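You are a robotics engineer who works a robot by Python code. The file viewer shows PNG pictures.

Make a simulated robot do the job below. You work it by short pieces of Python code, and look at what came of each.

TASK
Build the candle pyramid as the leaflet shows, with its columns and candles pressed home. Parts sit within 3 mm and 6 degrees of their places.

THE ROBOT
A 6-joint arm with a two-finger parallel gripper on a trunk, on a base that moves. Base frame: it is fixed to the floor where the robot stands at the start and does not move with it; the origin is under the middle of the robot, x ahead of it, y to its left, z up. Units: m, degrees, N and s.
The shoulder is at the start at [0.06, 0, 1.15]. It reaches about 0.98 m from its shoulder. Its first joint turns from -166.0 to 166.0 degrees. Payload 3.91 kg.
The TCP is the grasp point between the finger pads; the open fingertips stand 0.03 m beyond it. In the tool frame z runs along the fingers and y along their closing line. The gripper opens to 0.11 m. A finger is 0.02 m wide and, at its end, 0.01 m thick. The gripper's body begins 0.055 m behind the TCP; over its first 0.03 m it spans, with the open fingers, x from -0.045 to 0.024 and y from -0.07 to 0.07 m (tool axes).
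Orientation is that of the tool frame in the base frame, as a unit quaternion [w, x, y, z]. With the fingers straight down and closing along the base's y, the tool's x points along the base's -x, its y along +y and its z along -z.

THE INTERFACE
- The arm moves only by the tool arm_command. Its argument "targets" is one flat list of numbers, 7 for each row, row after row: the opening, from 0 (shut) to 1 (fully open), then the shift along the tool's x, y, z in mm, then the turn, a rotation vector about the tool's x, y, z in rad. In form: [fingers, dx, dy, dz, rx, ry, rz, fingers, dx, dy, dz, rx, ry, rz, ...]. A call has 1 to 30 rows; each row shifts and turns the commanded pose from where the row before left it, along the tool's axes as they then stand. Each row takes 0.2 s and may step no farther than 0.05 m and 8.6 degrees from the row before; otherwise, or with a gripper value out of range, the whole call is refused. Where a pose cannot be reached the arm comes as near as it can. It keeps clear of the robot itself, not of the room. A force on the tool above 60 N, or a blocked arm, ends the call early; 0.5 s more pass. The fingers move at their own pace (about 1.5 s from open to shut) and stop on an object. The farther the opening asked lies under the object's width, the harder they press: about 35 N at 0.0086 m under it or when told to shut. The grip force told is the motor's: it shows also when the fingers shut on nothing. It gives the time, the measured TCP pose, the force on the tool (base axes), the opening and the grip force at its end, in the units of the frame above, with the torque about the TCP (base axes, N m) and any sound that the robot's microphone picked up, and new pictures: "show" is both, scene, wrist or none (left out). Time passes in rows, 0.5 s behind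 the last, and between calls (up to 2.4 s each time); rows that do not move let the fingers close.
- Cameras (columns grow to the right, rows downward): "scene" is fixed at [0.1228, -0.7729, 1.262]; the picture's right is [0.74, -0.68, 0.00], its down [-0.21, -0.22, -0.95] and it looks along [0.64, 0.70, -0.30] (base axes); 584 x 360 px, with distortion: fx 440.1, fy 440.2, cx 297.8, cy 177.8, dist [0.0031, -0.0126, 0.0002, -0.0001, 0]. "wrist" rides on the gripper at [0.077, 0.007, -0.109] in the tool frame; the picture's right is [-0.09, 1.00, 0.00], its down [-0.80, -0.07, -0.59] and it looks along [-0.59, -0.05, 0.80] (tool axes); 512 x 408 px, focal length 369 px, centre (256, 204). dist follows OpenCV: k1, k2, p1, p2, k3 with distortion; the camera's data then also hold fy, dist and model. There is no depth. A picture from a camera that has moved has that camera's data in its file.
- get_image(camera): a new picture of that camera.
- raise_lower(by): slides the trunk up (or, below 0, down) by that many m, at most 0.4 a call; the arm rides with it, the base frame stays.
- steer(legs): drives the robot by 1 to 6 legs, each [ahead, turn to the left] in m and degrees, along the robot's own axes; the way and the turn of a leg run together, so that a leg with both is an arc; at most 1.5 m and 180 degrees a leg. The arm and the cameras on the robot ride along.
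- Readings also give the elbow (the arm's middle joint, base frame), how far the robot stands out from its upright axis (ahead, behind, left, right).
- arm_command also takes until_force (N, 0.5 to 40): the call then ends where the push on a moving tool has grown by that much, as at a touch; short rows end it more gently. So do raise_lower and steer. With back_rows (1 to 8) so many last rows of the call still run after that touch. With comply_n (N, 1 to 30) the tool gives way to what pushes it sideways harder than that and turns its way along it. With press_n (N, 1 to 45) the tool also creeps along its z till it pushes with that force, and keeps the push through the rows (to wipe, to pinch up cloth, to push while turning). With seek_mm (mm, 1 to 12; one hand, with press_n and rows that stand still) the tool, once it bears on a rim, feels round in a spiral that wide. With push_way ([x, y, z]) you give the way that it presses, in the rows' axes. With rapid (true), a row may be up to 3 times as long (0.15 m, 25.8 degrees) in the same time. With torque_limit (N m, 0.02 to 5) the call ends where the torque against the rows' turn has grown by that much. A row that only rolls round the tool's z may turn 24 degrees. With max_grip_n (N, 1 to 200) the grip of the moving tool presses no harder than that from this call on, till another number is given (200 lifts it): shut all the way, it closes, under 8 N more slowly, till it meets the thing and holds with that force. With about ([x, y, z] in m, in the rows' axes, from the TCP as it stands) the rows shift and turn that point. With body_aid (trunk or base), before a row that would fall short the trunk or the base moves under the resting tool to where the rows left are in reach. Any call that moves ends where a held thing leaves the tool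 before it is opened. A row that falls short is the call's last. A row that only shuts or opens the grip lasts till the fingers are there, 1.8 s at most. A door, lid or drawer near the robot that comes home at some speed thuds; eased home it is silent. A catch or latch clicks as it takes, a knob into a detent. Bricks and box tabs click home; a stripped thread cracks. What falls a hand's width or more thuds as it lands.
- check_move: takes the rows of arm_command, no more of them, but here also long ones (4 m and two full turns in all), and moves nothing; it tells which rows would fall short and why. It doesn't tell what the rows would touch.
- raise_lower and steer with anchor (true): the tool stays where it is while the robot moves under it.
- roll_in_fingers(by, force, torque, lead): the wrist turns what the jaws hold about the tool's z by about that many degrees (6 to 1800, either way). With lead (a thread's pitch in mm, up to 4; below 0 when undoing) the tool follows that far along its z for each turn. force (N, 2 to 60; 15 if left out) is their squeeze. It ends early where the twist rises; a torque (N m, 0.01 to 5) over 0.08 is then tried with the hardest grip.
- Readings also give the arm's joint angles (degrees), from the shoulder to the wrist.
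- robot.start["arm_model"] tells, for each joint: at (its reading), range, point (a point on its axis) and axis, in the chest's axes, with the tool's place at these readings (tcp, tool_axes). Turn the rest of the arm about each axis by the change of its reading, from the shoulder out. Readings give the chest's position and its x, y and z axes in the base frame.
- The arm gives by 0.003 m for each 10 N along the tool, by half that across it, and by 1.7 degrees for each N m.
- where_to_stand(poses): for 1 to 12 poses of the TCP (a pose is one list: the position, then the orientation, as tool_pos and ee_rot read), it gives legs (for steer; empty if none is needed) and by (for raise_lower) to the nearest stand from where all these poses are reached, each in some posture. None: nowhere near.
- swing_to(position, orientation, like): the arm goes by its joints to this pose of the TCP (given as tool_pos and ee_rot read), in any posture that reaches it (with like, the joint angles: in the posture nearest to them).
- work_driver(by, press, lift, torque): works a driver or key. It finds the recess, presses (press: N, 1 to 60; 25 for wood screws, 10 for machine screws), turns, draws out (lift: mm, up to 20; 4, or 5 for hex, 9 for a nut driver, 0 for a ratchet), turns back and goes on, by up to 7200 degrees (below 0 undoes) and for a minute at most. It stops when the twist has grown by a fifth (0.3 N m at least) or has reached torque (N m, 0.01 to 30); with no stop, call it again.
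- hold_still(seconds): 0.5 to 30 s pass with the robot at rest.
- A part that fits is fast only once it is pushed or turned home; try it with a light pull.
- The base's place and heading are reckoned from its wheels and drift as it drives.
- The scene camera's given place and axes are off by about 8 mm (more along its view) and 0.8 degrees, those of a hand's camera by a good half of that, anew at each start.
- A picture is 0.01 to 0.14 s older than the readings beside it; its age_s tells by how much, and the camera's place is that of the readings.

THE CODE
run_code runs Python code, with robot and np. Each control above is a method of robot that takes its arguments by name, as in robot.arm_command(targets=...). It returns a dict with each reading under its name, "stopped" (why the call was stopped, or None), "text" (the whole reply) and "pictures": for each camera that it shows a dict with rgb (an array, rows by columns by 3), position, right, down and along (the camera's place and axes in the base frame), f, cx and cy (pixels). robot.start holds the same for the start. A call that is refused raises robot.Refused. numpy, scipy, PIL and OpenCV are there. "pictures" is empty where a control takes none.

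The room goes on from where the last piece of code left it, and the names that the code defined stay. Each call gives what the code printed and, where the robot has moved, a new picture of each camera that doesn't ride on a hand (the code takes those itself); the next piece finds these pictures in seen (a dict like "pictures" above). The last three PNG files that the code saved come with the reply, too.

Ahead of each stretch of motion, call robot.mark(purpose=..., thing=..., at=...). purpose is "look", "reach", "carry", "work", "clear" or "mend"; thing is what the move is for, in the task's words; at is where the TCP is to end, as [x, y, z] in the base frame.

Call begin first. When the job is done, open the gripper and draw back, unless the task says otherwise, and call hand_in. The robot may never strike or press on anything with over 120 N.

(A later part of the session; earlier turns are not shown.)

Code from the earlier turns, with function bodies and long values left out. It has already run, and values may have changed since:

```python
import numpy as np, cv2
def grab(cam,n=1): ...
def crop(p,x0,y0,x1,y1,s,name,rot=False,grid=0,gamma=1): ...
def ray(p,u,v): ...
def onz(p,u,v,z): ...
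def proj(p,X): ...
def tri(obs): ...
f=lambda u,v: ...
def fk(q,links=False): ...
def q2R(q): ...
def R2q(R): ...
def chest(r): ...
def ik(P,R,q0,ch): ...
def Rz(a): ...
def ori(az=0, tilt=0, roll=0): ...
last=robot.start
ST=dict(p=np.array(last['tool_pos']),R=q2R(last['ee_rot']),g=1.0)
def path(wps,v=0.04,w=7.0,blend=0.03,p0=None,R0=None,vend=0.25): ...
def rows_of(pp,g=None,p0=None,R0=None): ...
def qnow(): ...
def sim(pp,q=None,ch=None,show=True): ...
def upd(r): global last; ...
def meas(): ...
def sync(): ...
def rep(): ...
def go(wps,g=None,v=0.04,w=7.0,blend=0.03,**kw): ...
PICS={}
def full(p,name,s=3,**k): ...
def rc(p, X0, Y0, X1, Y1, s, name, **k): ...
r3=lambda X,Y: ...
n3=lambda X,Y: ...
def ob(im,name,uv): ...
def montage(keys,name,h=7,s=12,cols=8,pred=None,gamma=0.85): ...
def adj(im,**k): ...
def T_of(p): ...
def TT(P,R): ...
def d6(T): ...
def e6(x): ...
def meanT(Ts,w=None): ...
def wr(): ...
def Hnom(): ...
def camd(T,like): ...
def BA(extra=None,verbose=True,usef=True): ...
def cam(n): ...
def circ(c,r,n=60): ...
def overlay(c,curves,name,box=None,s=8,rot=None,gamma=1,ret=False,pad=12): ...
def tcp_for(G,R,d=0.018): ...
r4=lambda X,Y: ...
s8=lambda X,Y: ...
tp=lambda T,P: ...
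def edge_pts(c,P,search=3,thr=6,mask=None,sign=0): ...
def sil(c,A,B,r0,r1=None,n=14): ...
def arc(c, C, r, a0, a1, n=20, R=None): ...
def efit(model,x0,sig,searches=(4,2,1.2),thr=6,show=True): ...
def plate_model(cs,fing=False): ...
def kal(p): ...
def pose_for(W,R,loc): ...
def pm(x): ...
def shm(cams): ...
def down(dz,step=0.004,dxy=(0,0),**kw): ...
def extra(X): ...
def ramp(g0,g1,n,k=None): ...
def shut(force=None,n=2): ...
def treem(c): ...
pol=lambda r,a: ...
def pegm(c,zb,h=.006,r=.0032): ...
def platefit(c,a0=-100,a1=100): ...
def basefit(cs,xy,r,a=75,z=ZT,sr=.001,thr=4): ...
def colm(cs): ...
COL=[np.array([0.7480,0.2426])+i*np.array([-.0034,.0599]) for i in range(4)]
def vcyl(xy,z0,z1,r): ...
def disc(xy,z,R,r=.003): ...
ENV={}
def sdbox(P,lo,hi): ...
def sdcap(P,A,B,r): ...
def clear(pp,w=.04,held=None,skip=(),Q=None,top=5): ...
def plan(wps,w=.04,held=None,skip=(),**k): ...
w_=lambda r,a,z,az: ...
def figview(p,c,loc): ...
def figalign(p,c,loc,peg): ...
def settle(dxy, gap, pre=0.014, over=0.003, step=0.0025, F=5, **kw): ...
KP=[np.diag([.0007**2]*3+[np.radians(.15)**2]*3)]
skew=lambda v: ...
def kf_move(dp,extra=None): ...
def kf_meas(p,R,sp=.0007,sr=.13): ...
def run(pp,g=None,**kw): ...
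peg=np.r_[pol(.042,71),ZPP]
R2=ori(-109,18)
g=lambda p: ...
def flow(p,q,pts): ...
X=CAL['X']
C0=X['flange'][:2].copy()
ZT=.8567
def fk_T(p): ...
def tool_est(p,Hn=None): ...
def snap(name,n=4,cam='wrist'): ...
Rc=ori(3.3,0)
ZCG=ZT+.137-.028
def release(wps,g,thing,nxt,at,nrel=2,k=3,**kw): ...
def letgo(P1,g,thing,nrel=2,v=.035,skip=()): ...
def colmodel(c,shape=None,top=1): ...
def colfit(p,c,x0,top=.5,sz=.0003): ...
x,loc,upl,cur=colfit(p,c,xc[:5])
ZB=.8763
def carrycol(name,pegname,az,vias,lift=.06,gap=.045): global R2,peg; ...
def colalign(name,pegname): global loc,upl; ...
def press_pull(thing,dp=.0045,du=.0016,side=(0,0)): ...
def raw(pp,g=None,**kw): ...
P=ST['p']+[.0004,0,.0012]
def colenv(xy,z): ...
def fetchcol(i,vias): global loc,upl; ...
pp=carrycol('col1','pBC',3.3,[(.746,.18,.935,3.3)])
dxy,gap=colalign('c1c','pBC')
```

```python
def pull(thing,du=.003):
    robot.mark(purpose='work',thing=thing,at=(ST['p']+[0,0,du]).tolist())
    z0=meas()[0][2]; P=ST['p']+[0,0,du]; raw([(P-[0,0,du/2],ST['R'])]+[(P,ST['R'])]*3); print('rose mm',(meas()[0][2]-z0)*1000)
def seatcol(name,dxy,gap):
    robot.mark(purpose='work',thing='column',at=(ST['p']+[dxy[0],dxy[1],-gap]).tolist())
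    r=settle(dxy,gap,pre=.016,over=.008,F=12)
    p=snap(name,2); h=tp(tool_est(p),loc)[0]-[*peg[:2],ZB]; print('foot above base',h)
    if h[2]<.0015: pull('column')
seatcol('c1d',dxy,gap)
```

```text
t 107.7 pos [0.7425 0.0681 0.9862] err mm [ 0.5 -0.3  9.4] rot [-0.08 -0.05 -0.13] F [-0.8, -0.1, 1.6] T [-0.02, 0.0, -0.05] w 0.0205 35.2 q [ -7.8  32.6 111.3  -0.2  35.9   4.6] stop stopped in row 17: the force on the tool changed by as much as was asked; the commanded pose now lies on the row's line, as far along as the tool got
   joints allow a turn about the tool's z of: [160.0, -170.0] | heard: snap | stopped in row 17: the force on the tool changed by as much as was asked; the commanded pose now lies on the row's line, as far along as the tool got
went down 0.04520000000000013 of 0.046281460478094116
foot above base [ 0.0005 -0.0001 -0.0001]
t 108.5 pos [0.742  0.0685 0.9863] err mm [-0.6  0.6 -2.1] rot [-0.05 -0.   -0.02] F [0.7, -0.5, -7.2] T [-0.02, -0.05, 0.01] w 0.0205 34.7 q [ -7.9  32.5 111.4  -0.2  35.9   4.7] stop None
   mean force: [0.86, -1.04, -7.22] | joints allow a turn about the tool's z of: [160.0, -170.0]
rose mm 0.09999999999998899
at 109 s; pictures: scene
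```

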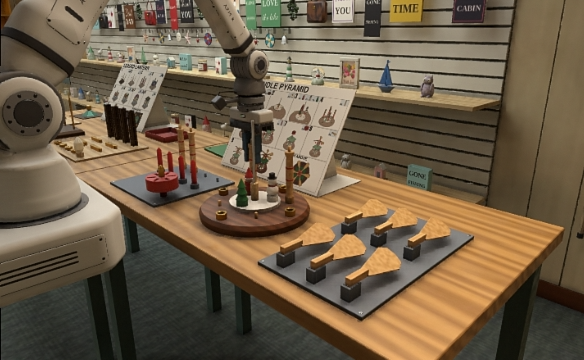

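```python
ENV['pcolBC']=colenv(X['pBC'][:2],ZB)
fetchcol(2,[])
pp=carrycol('col2','pDA',3.3,[(.70,.27,.968,3.3),(.60,.06,.965,3.3),(.605,-.04,.955,3.3)],lift=.085)
```

```text
t 111.3 pos [0.7443 0.0659 1.0618] err mm [ 1.7 -2.  -1.6] rot [-0.05 -0.   -0.02] F [0.0, 0.1, 0.9] T [-0.02, -0.01, 0.0] w 0.0404 0.0 q [ -7.7  25.2 108.7  -0.1  46.    4.5] stop None
   joints allow a turn about the tool's z of: [160.0, -170.0]
n 12 maxerr 0.0000 max step [4. 3. 4. 0. 3. 4.] 
 min [-36.  25.  86.  -0.  46.   4.] max [ -8.  46. 109.  -0.  53.  33.] end [-36.  46.  87.  -0.  47.  33.] min|q5| 46
clearance mm: [('finger', 'col2', np.float64(8.2), 10), ('tip', 'col2', np.float64(8.2), 9), ('tip', 'pcolBC', np.float64(17.2), 1), ('body', 'col2', np.float64(26.7), 11), ('bulge', 'col2', np.float64(32.6), 11)]
t 114.1 pos [0.7399 0.3635 0.9654] err mm [-1.1  0.3 -0.3] rot [-0.11 -0.    0.02] F [0.7, 0.8, 0.4] T [0.01, 0.0, 0.0] w 0.0404 0.0 q [-36.6  46.3  87.6  -0.2  46.2  33.4] stop None
   joints allow a turn about the tool's z of: [140.0, -200.0]
fit [ 0.741   0.3641  0.8567 -0.0014 -0.0005] sd [0.0001 0.0001 0.0002 0.0008 0.0009] n 70 med px 0.10
foot in hand [-0.0015  0.0007  0.1079] lean deg [ 0.02 -0.05]
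t 115.4 pos [0.7389 0.3648 0.9651] err mm [-1.   0.7  0.1] rot [-0.05 -0.12 -0.02] F [-0.3, -0.5, 0.6] T [-0.01, -0.02, -0.03] w 0.0207 35.0 q [-36.7  46.4  87.3  -0.2  46.4  33.5] stop None
   mean force: [0.02, -0.18, -0.02] | joints allow a turn about the tool's z of: [140.0, -200.0]
fit [ 0.7403  0.3637  0.8568 -0.0098 -0.0005] sd [0.0001 0.0001 0.0003 0.0008 0.0011] n 66 med px 0.10
foot in hand [-0.0011 -0.0007  0.1082] lean deg [-0.03  0.43]
n 19 maxerr 0.0000 max step [6. 4. 6. 0. 3. 6.] 
 min [-37.   8.  86.  -0.  35. -13.] max [  9.  46. 134.  -0.  54.  34.] end [  9.  18. 127.  -0.  35. -13.] min|q5| 35
clearance mm: [('finger', 'col3', np.float64(18.4), 0), ('body', 'shaft', np.float64(23.3), 18), ('tip', 'col3', np.float64(25.5), 1), ('held0', 'cand0', np.float64(26.5), 7), ('held0', 'tree', np.float64(34.4), 16)]
at 115 s; pictures: scene, b.png
```

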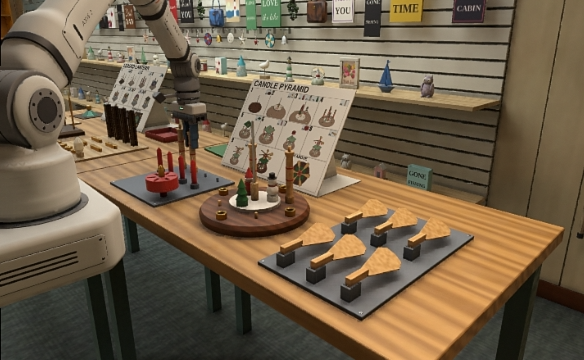

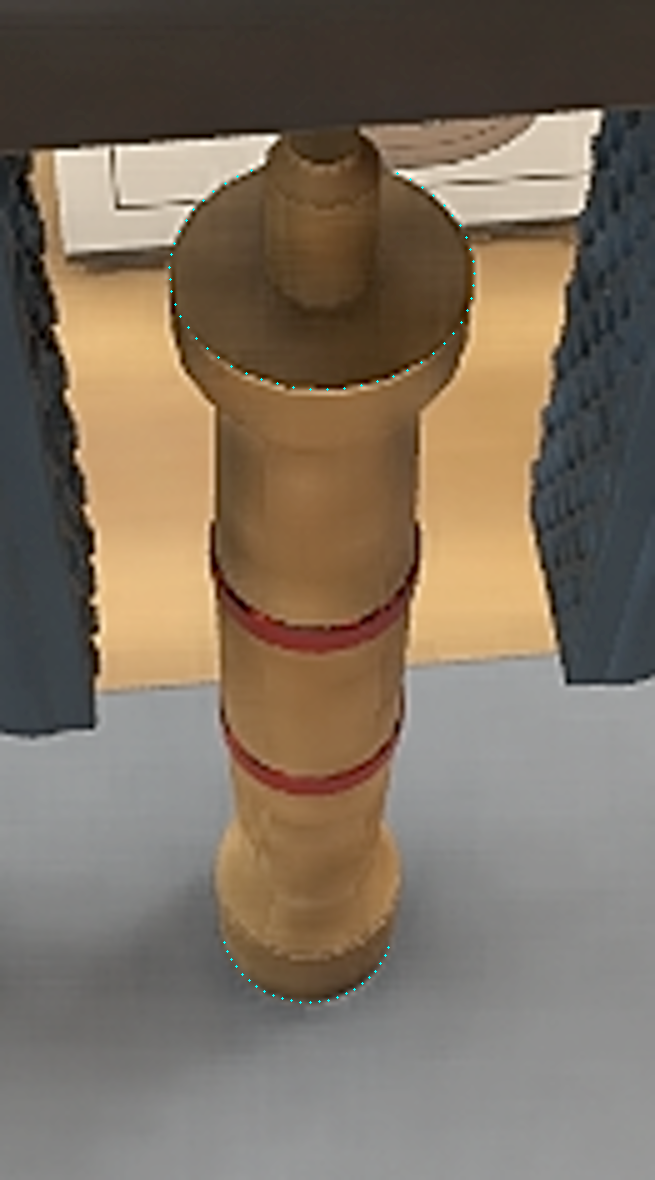

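```python
robot.mark(purpose='carry',thing='column',at=pose_for([*peg[:2],ZB],R2,loc).tolist())
run(pp,0); del ENV['col2']
dxy,gap=colalign('c2c','pDA')
```

```text
t 119.6 pos [ 0.6495 -0.0645  1.029 ] err mm [ 0.2  0.8 -0.5] rot [-0.12  0.23  0.14] F [-0.1, 0.5, -0.1] T [0.0, 0.01, -0.01] w 0.0207 35.2 q [  9.2  18.6 126.7  -0.2  34.9 -12.4] stop None
   joints allow a turn about the tool's z of: [180.0, -160.0]
fit [ 0.6507 -0.0649  0.9211 -0.0093  0.0042] sd [0.0001 0.0001 0.0002 0.0008 0.0009] n 66 med px 0.12
foot in hand [-0.0012 -0.0007  0.1082] lean deg [-0.04  0.44]
fit [ 0.6496 -0.0668  0.0032  0.0021] sd [0.0002 0.0001 0.0001 0.0002] n 25 med px 0.25
dxy mm [-1.1195 -1.8924] vs map [-0.2465 -1.0776] gap 0.04475892886245125 lean [-0.5347  0.2433]
at 120 s; pictures: scene, a.png
```

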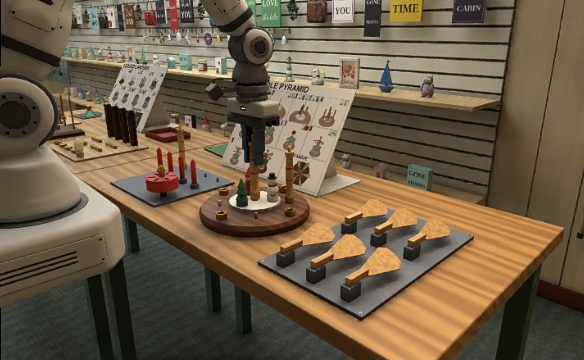

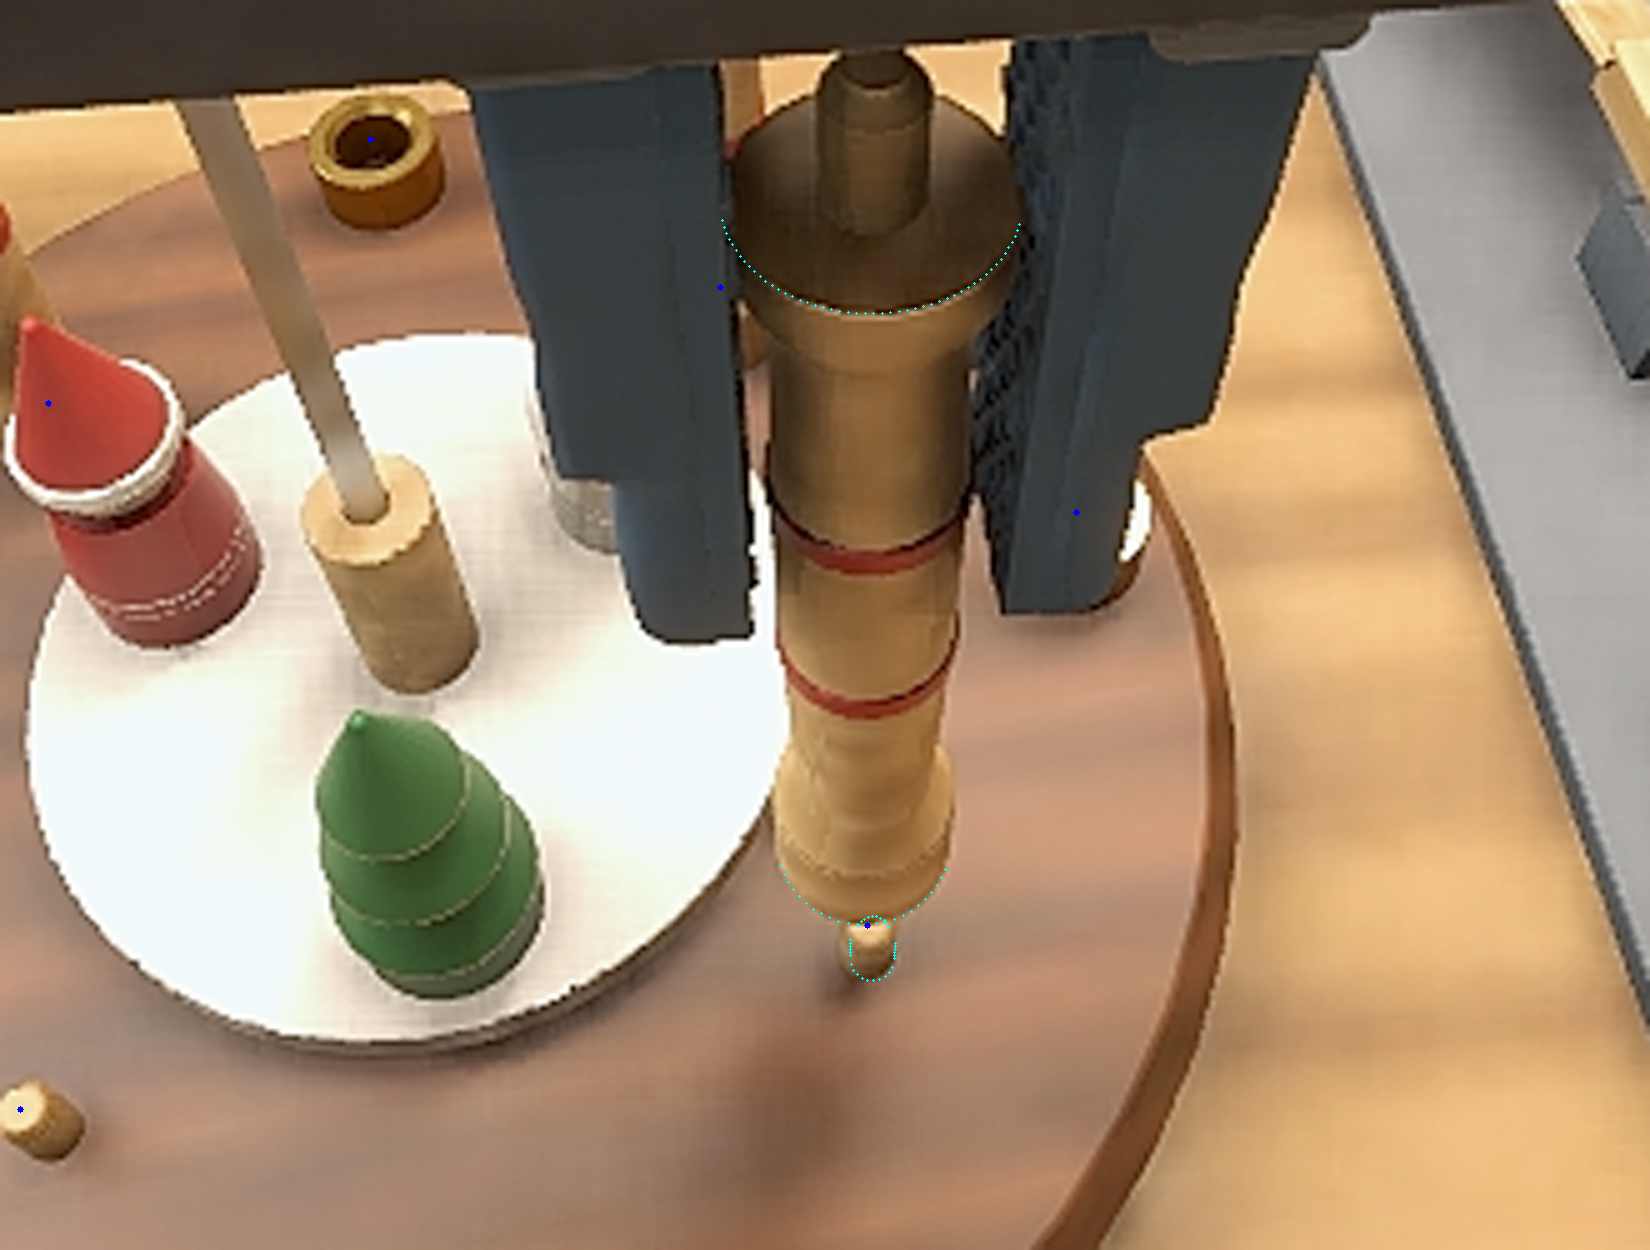

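```python
def pull(thing,du=.0024):
    robot.mark(purpose='work',thing=thing,at=(ST['p']+[0,0,du]).tolist())
    z0=meas()[0][2]; P=ST['p']+[0,0,du]; raw([(P-[0,0,du/2],ST['R'])]+[(P,ST['R'])]*3); print('rose mm',(meas()[0][2]-z0)*1000)
seatcol('c2d',[-.0008,-.0013],gap)
```

```text
t 123.5 pos [ 0.6489 -0.0658  0.9828] err mm [-0.1  0.1  6.2] rot [ 0.15  0.02 -0.03] F [-0.1, -1.2, 1.4] T [0.0, -0.04, 0.02] w 0.0207 35.2 q [  9.6  24.3 128.    0.2  27.8 -13.2] stop stopped in row 16: the force on the tool changed by as much as was asked; the commanded pose now lies on the row's line, as far along as the tool got
   joints allow a turn about the tool's z of: [180.0, -160.0] | heard: snap | stopped in row 16: the force on the tool changed by as much as was asked; the commanded pose now lies on the row's line, as far along as the tool got
went down 0.04619999999999991 of 0.04475892886245125
foot above base [-0.     -0.0001 -0.0013]
t 124.3 pos [ 0.647  -0.0644  0.9834] err mm [-2.3  1.3 -2.1] rot [ 0.2   0.02 -0.18] F [-0.3, -3.6, -4.6] T [0.01, 0.0, -0.02] w 0.0207 34.9 q [  9.4  24.2 128.3   0.2  27.8 -12.7] stop None
   mean force: [0.2, -2.8, -4.81] | joints allow a turn about the tool's z of: [180.0, -160.0]
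rose mm 0.6000000000000449
at 124 s; pictures: scene
```

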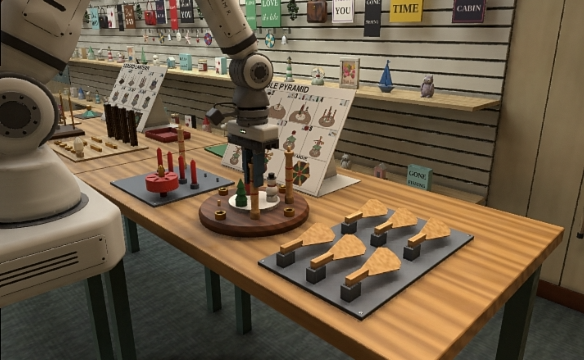

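```python
ENV['pcolDA']=colenv(X['pDA'][:2],ZB)
fetchcol(3,[(.62,-.02,1.075,3.3),(.635,.10,1.075,3.3)])
pp=carrycol('col3','pAB',3.3,[(.69,.30,.968,3.3),(.635,.10,.965,3.3)],lift=.095)
```

```text
t 126.9 pos [ 0.6473 -0.0649  1.0609] err mm [-2.   0.8  0.4] rot [ 0.2   0.13 -0.18] F [-0.1, -1.1, -0.6] T [-0.02, 0.04, -0.05] w 0.0405 0.1 q [  9.5  14.8 125.7   0.2  39.8 -12.7] stop None
   joints allow a turn about the tool's z of: [180.0, -160.0]
n 17 maxerr 0.0000 max step [6. 4. 8. 0. 3. 6.] 
 min [-41.  10.  78.  -0.  40. -13.] max [ 10.  51. 130.   0.  58.  38.] end [-41.  51.  78.  -0.  51.  38.] min|q5| 40
clearance mm: [('finger', 'col3', np.float64(8.2), 15), ('tip', 'col3', np.float64(8.2), 14), ('tip', 'pcolDA', np.float64(22.1), 0), ('body', 'col3', np.float64(26.7), 16), ('bulge', 'col3', np.float64(32.6), 16)]
t 130.6 pos [0.7383 0.4234 0.9654] err mm [ 0.7  0.3 -0.3] rot [-0.    0.11 -0.09] F [0.1, -0.2, 0.0] T [0.01, 0.01, 0.01] w 0.0405 0.0 q [-40.8  50.9  77.9   0.1  51.3  37.6] stop None
   joints allow a turn about the tool's z of: [130.0, -210.0]
fit [ 0.7376  0.4235  0.8568 -0.0009 -0.0012] sd [0.0001 0.0001 0.0002 0.0008 0.0009] n 69 med px 0.10
foot in hand [0.0015 0.0003 0.1087] lean deg [0.19 0.04]
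t 132.0 pos [0.7387 0.4232 0.9657] err mm [-0.2 -0.3  0.1] rot [ 0.    0.05 -0.02] F [0.0, 0.1, -0.8] T [-0.01, 0.0, 0.02] w 0.0206 35.2 q [-40.7  50.8  77.9   0.2  51.4  37.5] stop None
   mean force: [-0.18, 0.14, 0.45] | joints allow a turn about the tool's z of: [130.0, -210.0]
fit [0.7373 0.4236 0.8568 0.0059 0.0012] sd [0.0001 0.0001 0.0003 0.0009 0.0011] n 70 med px 0.22
foot in hand [0.0015 0.001  0.1091] lean deg [ 0.12 -0.32]
n 17 maxerr 0.0000 max step [4. 4. 7. 0. 4. 4.] 
 min [-41.  13.  76.  -0.  34.   4.] max [ -7.  51. 130.   0.  60.  38.] end [ -7.  16. 130.  -0.  34.   4.] min|q5| 34
clearance mm: [('held0', 'cand0', np.float64(24.7), 9), ('held0', 'cand1', np.float64(29.5), 7), ('body', 'shaft', np.float64(33.1), 16), ('bulge', 'shaft', np.float64(34.3), 16), ('held0', 'tree', np.float64(36.9), 16)]
at 132 s; pictures: scene, b.png
```

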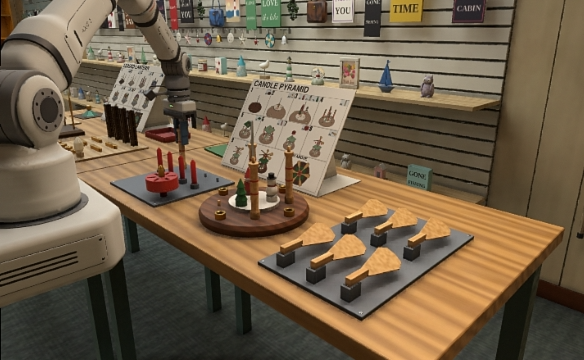

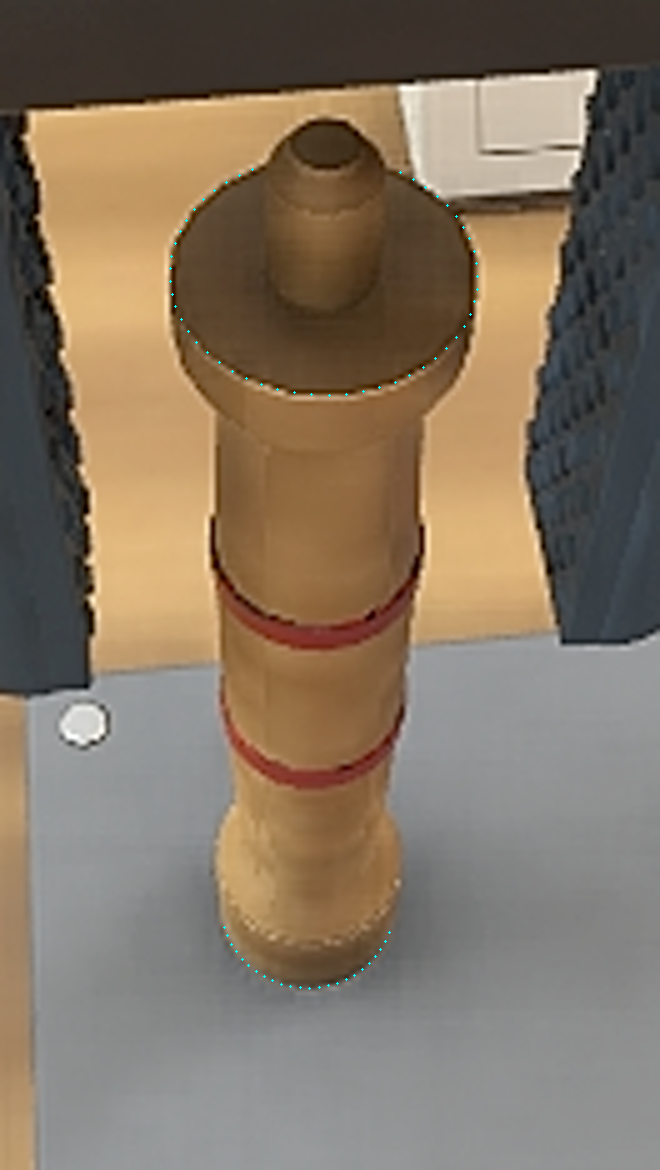

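```python
robot.mark(purpose='carry',thing='column',at=pose_for([*peg[:2],ZB],R2,loc).tolist())
run(pp,0); del ENV['col3']
dxy,gap=colalign('c3c','pAB')
```

```text
t 135.9 pos [0.6317 0.0486 1.0297] err mm [-0.2  1.8 -0.7] rot [-0.    0.11 -0.09] F [-0.2, 0.7, -0.2] T [0.01, 0.02, -0.01] w 0.0206 35.5 q [ -7.   16.5 130.1   0.   33.6   3.9] stop None
   joints allow a turn about the tool's z of: [170.0, -170.0]
fit [0.6302 0.0492 0.9205 0.0075 0.0017] sd [0.0001 0.0001 0.0002 0.0008 0.0008] n 71 med px 0.10
foot in hand [0.0015 0.001  0.1091] lean deg [ 0.13 -0.44]
fit [0.6308 0.0481 0.0039 0.002 ] sd [0.0003 0.0002 0.0002 0.0003] n 11 med px 0.22
dxy mm [ 0.5706 -1.1381] vs map [ 0.0558 -1.5437] gap 0.04423506302143432 lean [0.4305 0.0985]
at 136 s; pictures: scene, a.png
```

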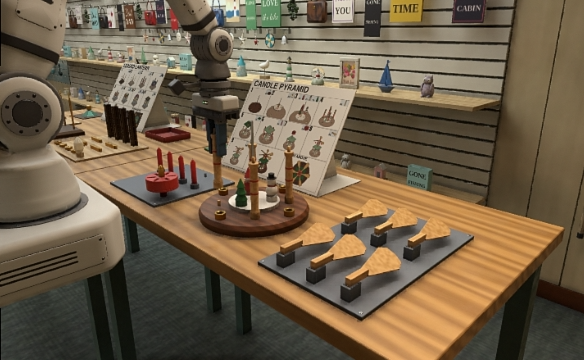

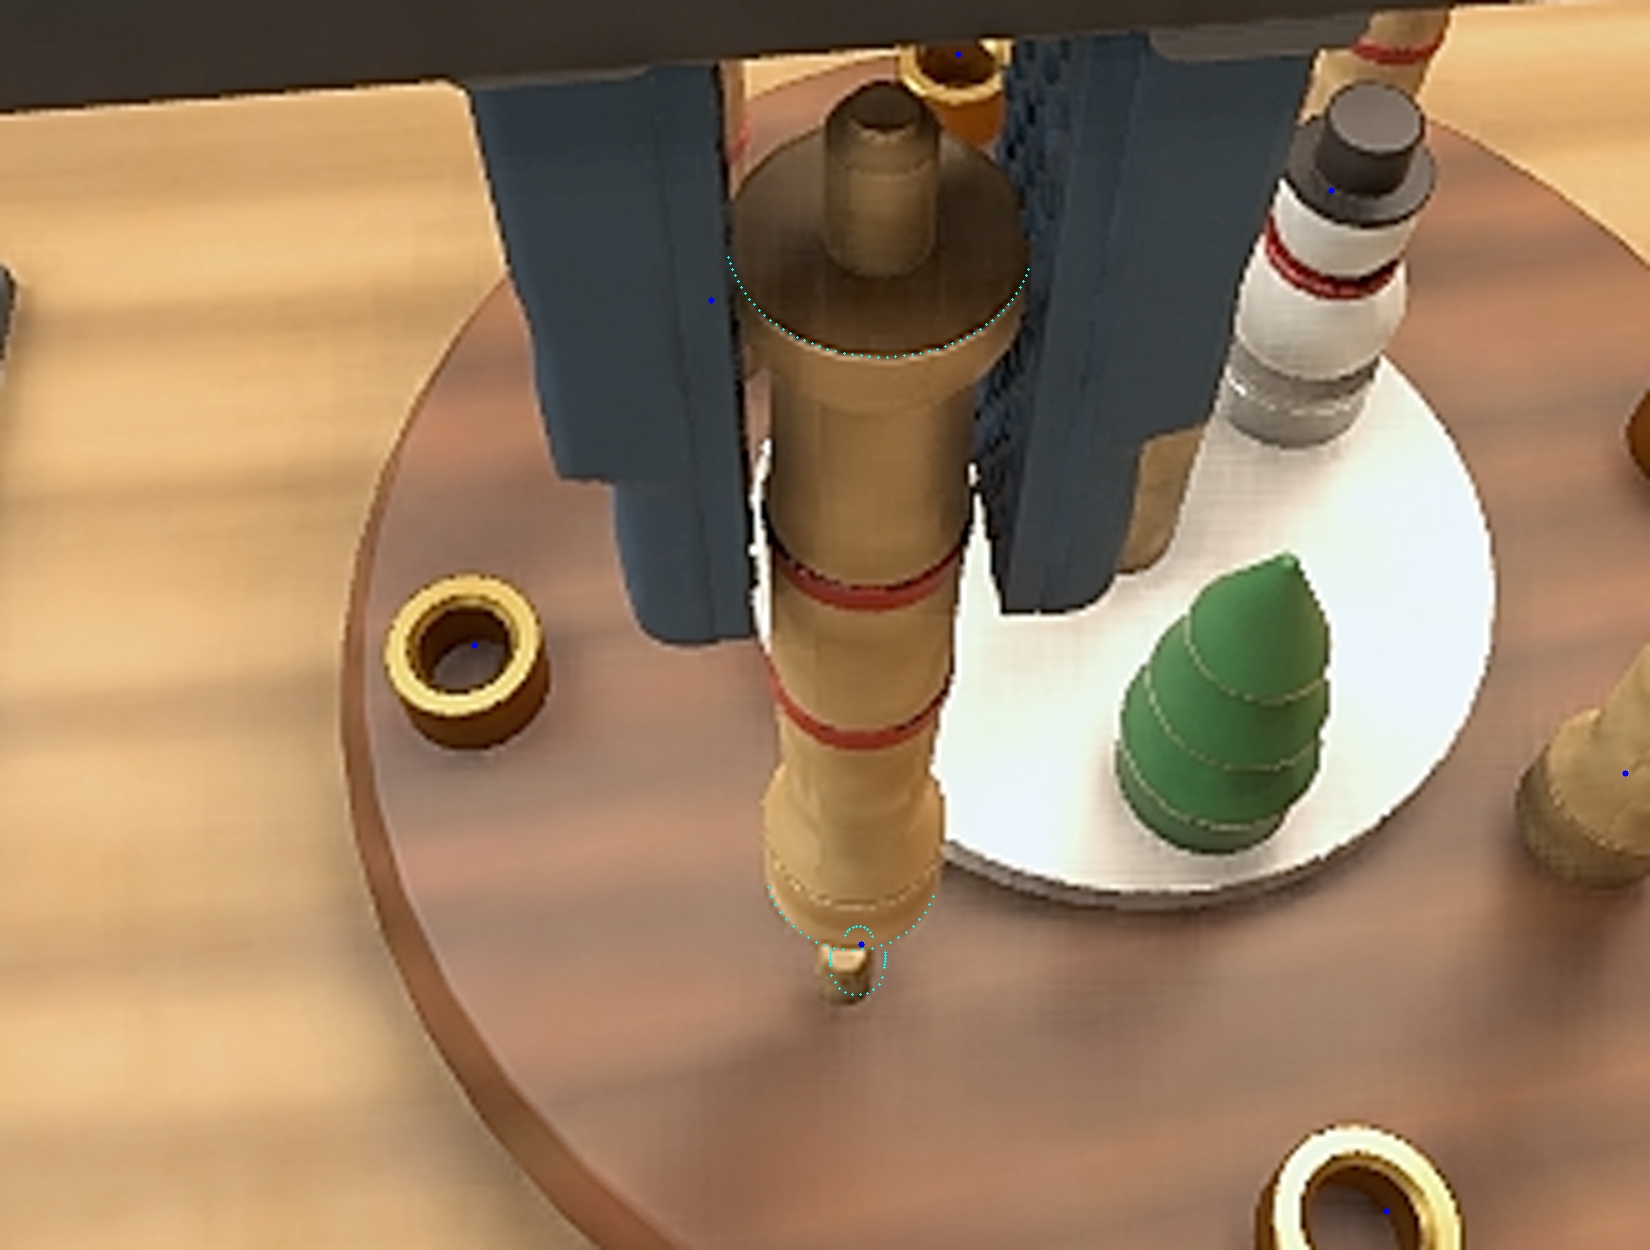

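```python
RCUP=np.mean([np.linalg.norm(X[k][:2]-C0) for k in('cupA','cupB','cupC','cupD')]); RPEG=np.mean([np.linalg.norm(X[k][:2]-C0) for k in('pAB','pBC','pCD','pDA')])
v=X['cupC'][:2]-X['cupA'][:2]; YAW0=np.degrees(np.arctan2(v[1],v[0])); ZCUP=.8888; print(RCUP,RPEG,YAW0)
ANG=dict(cupA=180,cupB=90,cupC=0,cupD=-90,pAB=135,pBC=45,pCD=-45,pDA=-135)
def bpt(b,k,z=None):
    a=np.radians(b[2]+ANG[k]); r=RCUP if k[0]=='c' else RPEG
    return np.array([b[0]+r*np.cos(a),b[1]+r*np.sin(a),(ZCUP if k[0]=='c' else .8883) if z is None else z])
B0=np.array([*C0,YAW0])
c=cam('c3c')
def m(b):
    return [(c,arc(c,bpt(b,'cupB'),.0118,-180,180,50)),(c,arc(c,bpt(b,'cupA'),.0118,110,250,30)),(c,arc(c,bpt(b,'cupB',ZB),.0118,-60,60,14)),(c,arc(c,bpt(b,'cupC'),.0118,-80,40,14)),
       (c,arc(c,bpt(b,'pAB',ZB),.0037,-70,70,10))]+[(c,s) for s in sil(c,bpt(b,'pAB',ZB+.001),bpt(b,'pAB',ZB+.008),.0037,n=6)]+[(c,arc(c,bpt(b,'pDA',ZB),.0109,-80,40,14))]
b1=efit(m,B0+[-.0003,.0015,-1],[.002,.002,1],searches=(3,2,1),thr=4); print(b1-B0)
overlay(c,[k[1] for k in m(b1)]+[bpt(b1,'pAB')],'a.png',box=(90,10,420,270),s=5,gamma=.8)
print('dxy',bpt(b1,'pAB')[:2]-tp(tool_est(PICS['c3c']),loc)[0][:2])
snap('s_c3',8,'scene'); overlay(cam('s_c3'),[bpt(b1,k) for k in ANG]+[np.r_[b1[:2],1.073]],'b.png',box=(190,110,320,240),s=9)
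```

```text
0.10567933300529486 0.08161881675414669 10.114295290821902
fit [0.696  0.0024 9.371 ] sd [0.0001 0.0001 0.0348] n 140 med px 0.28
[-0.0012  0.0015 -0.7433]
dxy [-0.0006  0.0007]
at 136 s; pictures: a.png, b.png
```

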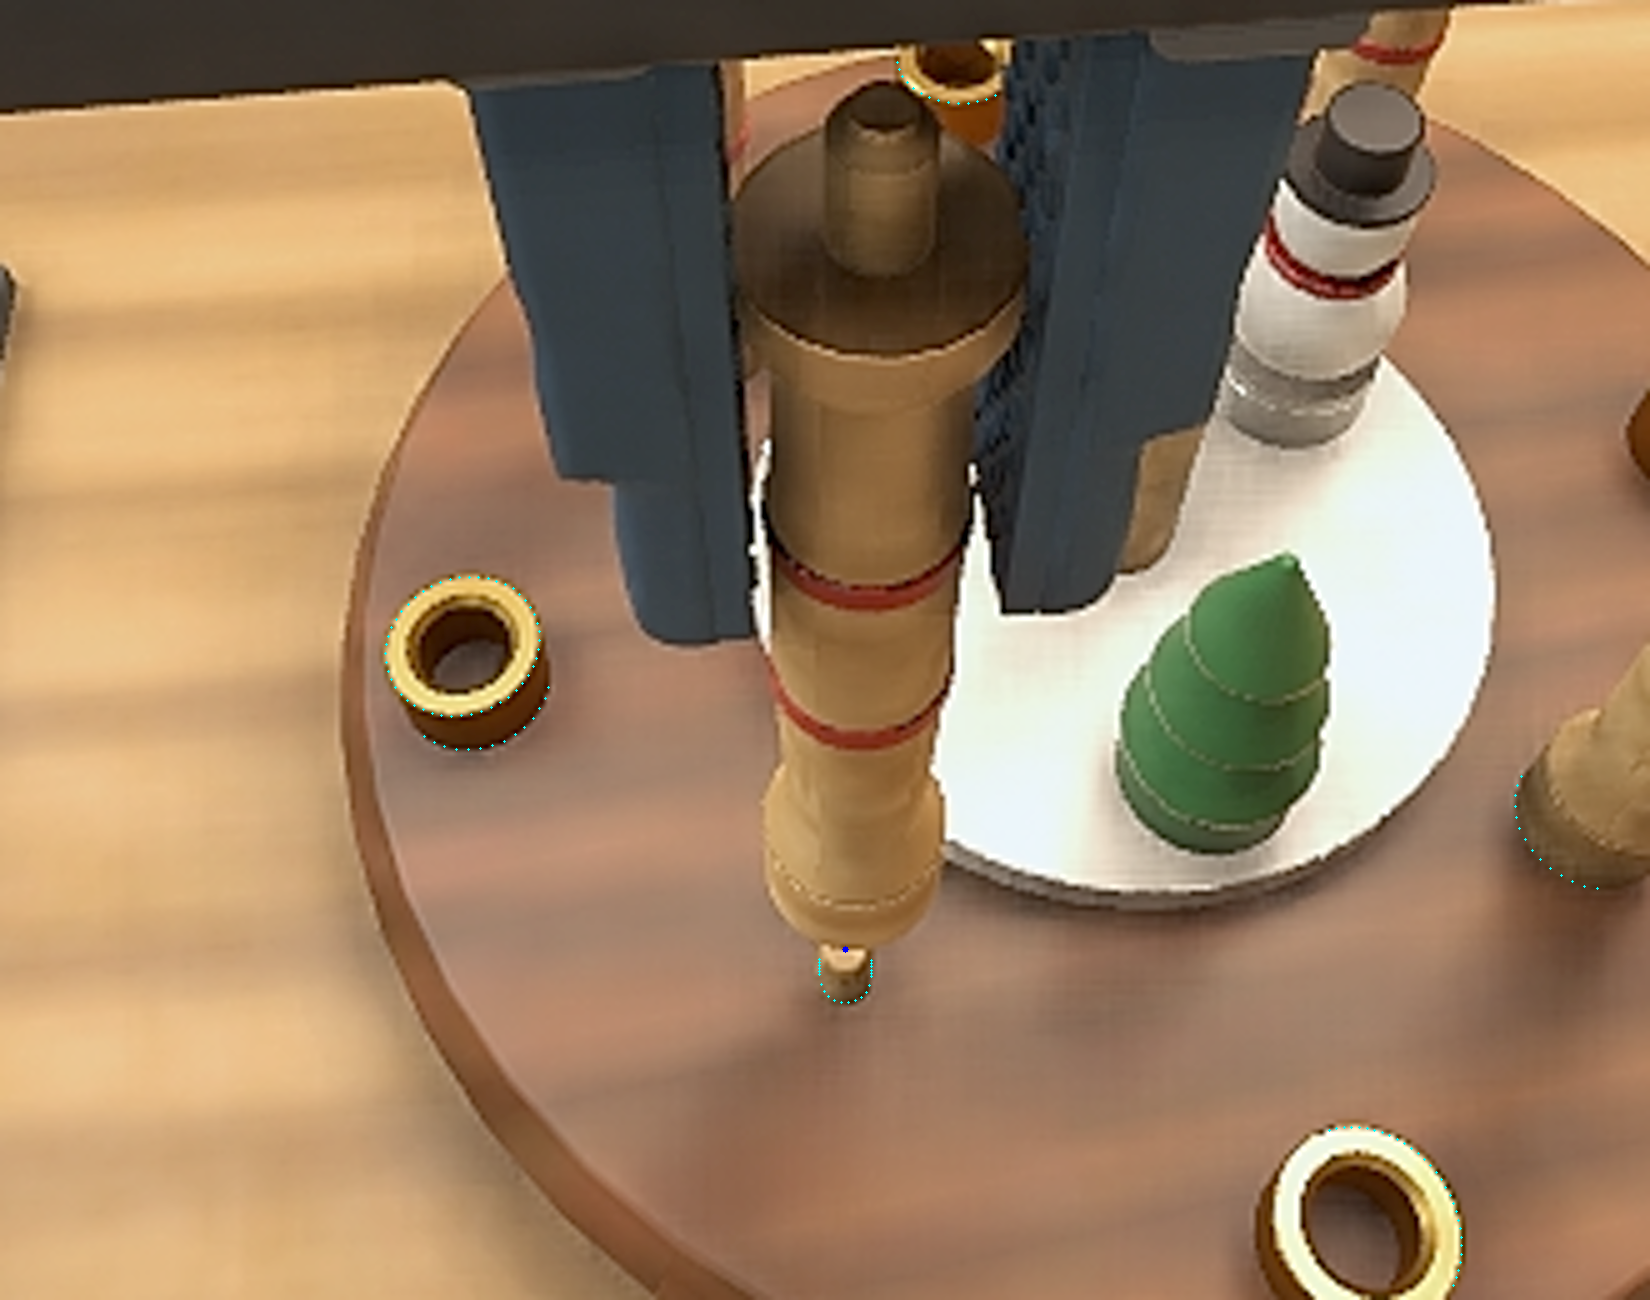

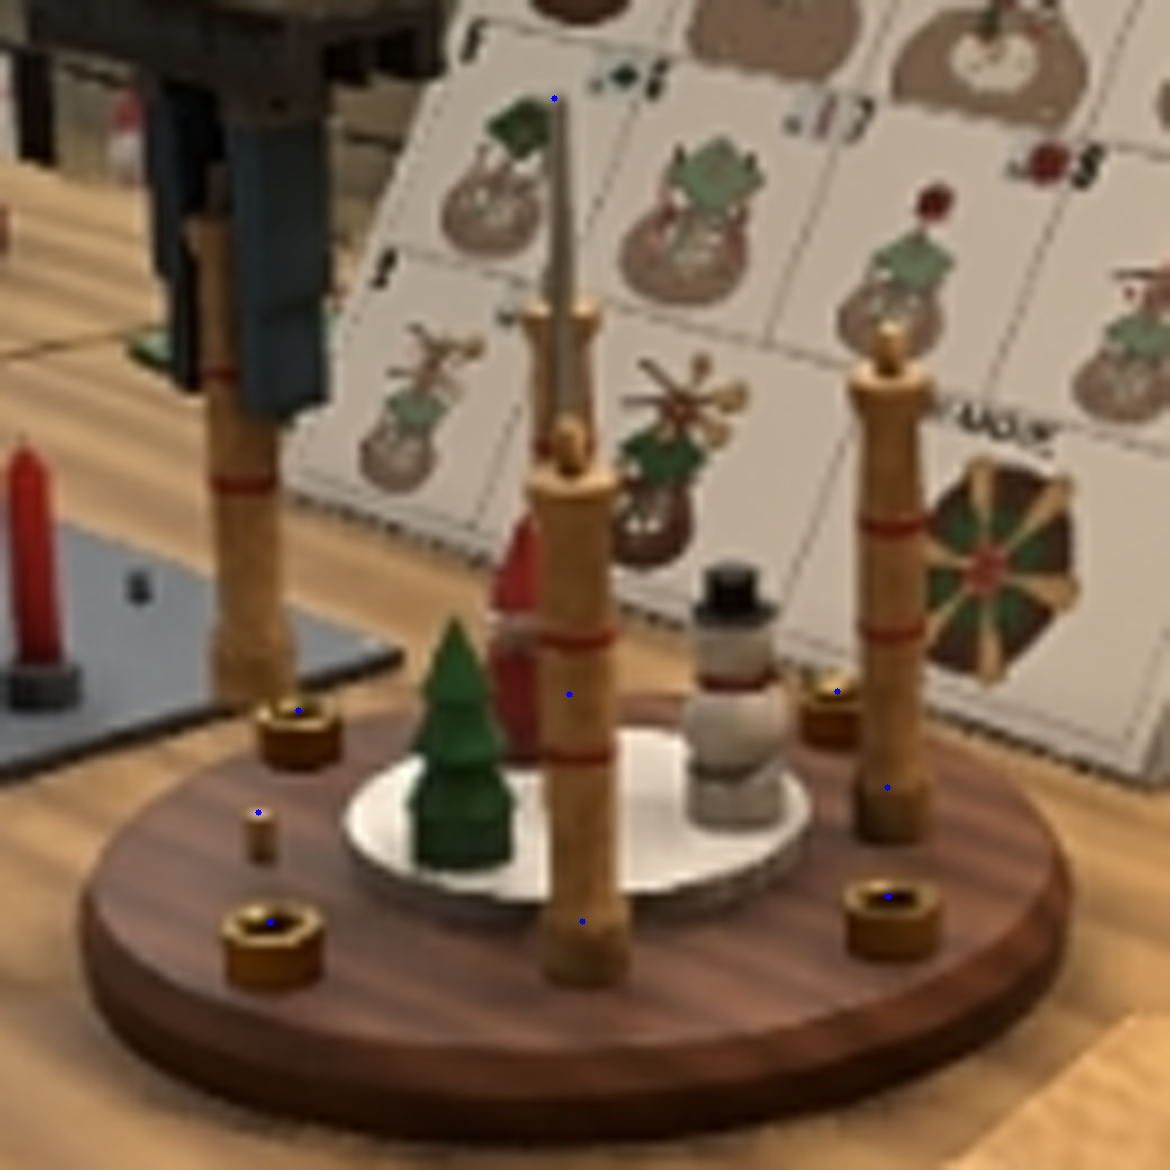

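```python
peg=bpt(b1,'pAB')
def pull(thing,du=.0017):
    robot.mark(purpose='work',thing=thing,at=(ST['p']+[0,0,du]).tolist())
    F=np.array(last['wrist_force']); z0=meas()[0][2]; P=ST['p']+[F[0]*.00012,F[1]*.00012,du+max(0,F[2]-1)*.0003]; raw([(P-[0,0,du/2],ST['R'])]+[(P,ST['R'])]*3); print('rose mm',(meas()[0][2]-z0)*1000)
seatcol('c3d',[-.0007,.0007],gap)
```

```text
t 139.8 pos [0.63   0.0489 0.9844] err mm [-1.3  0.3  6.7] rot [-0.12  0.14 -0.04] F [-2.2, 3.6, 0.3] T [-0.11, -0.04, 0.0] w 0.0206 35.1 q [ -7.3  22.5 131.4  -0.4  26.3   4.5] stop stopped in row 16: the force on the tool changed by as much as was asked; the commanded pose now lies on the row's line, as far along as the tool got
   joints allow a turn about the tool's z of: [170.0, -170.0] | heard: snap | stopped in row 16: the force on the tool changed by as much as was asked; the commanded pose now lies on the row's line, as far along as the tool got
went down 0.04530000000000001 of 0.04423506302143432
foot above base [-0.0005 -0.0004 -0.0012]
t 140.6 pos [0.6298 0.0486 0.9834] err mm [-1.  -0.6 -2.5] rot [-0.05  0.1  -0.03] F [1.2, 0.8, -5.3] T [-0.18, -0.08, -0.01] w 0.0206 35.1 q [ -7.2  22.4 131.7  -0.4  26.1   4.4] stop None
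   mean force: [-0.07, 2.2, -4.42] | joints allow a turn about the tool's z of: [170.0, -170.0]
rose mm -1.0000000000000009
at 141 s; pictures: scene
```

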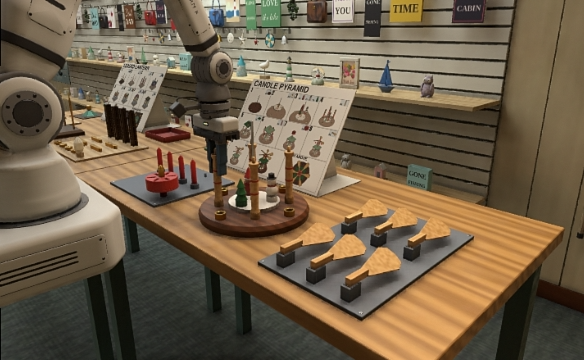

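```python
ENV['pcolAB']=colenv(bpt(b1,'pAB')[:2],ZB)
c=cam('leaf1'); ZTab=.850
for n,a,z in [('boss hole',(55,788),ZTab+.026),('hole',(22,742),ZTab+.006),('far corner?',(0,728),ZTab+.006),('edge',(238,702),ZTab+.006),('edge2',(245,803),ZTab+.006),('edge3',(190,893),ZTab+.006),('boss foot front',(75,850),ZTab+.006)]:
    print(n,onz(c,*r3(*a),z))
s=grab('scene',1)
print('scene corner',onz(cam('s0'),206.3,148.3,ZTab+.006),'hole',onz(cam('s0'),209.3,147.8,ZTab+.006),onz(cam('s0'),222,155,ZTab+.006))
rc(PICS['leaf1'],0,660,330,900,12,'a.png')
crop(PICS['s_pl3'],190,130,240,170,20,'b.png',grid=5)
```

```text
boss hole [0.9894 0.5262 0.876 ]
hole [1.0517 0.5795 0.856 ]
far corner? [1.0655 0.5974 0.856 ]
edge [1.0575 0.4785 0.856 ]
edge2 [0.9859 0.4501 0.856 ]
edge3 [0.9402 0.4555 0.856 ]
boss foot front [0.9736 0.5162 0.856 ]
scene corner [0.9174 0.5832 0.856 ] hole [0.9293 0.5822 0.856 ] [0.9104 0.4695 0.856 ]
at 141 s; pictures: a.png, b.png
```

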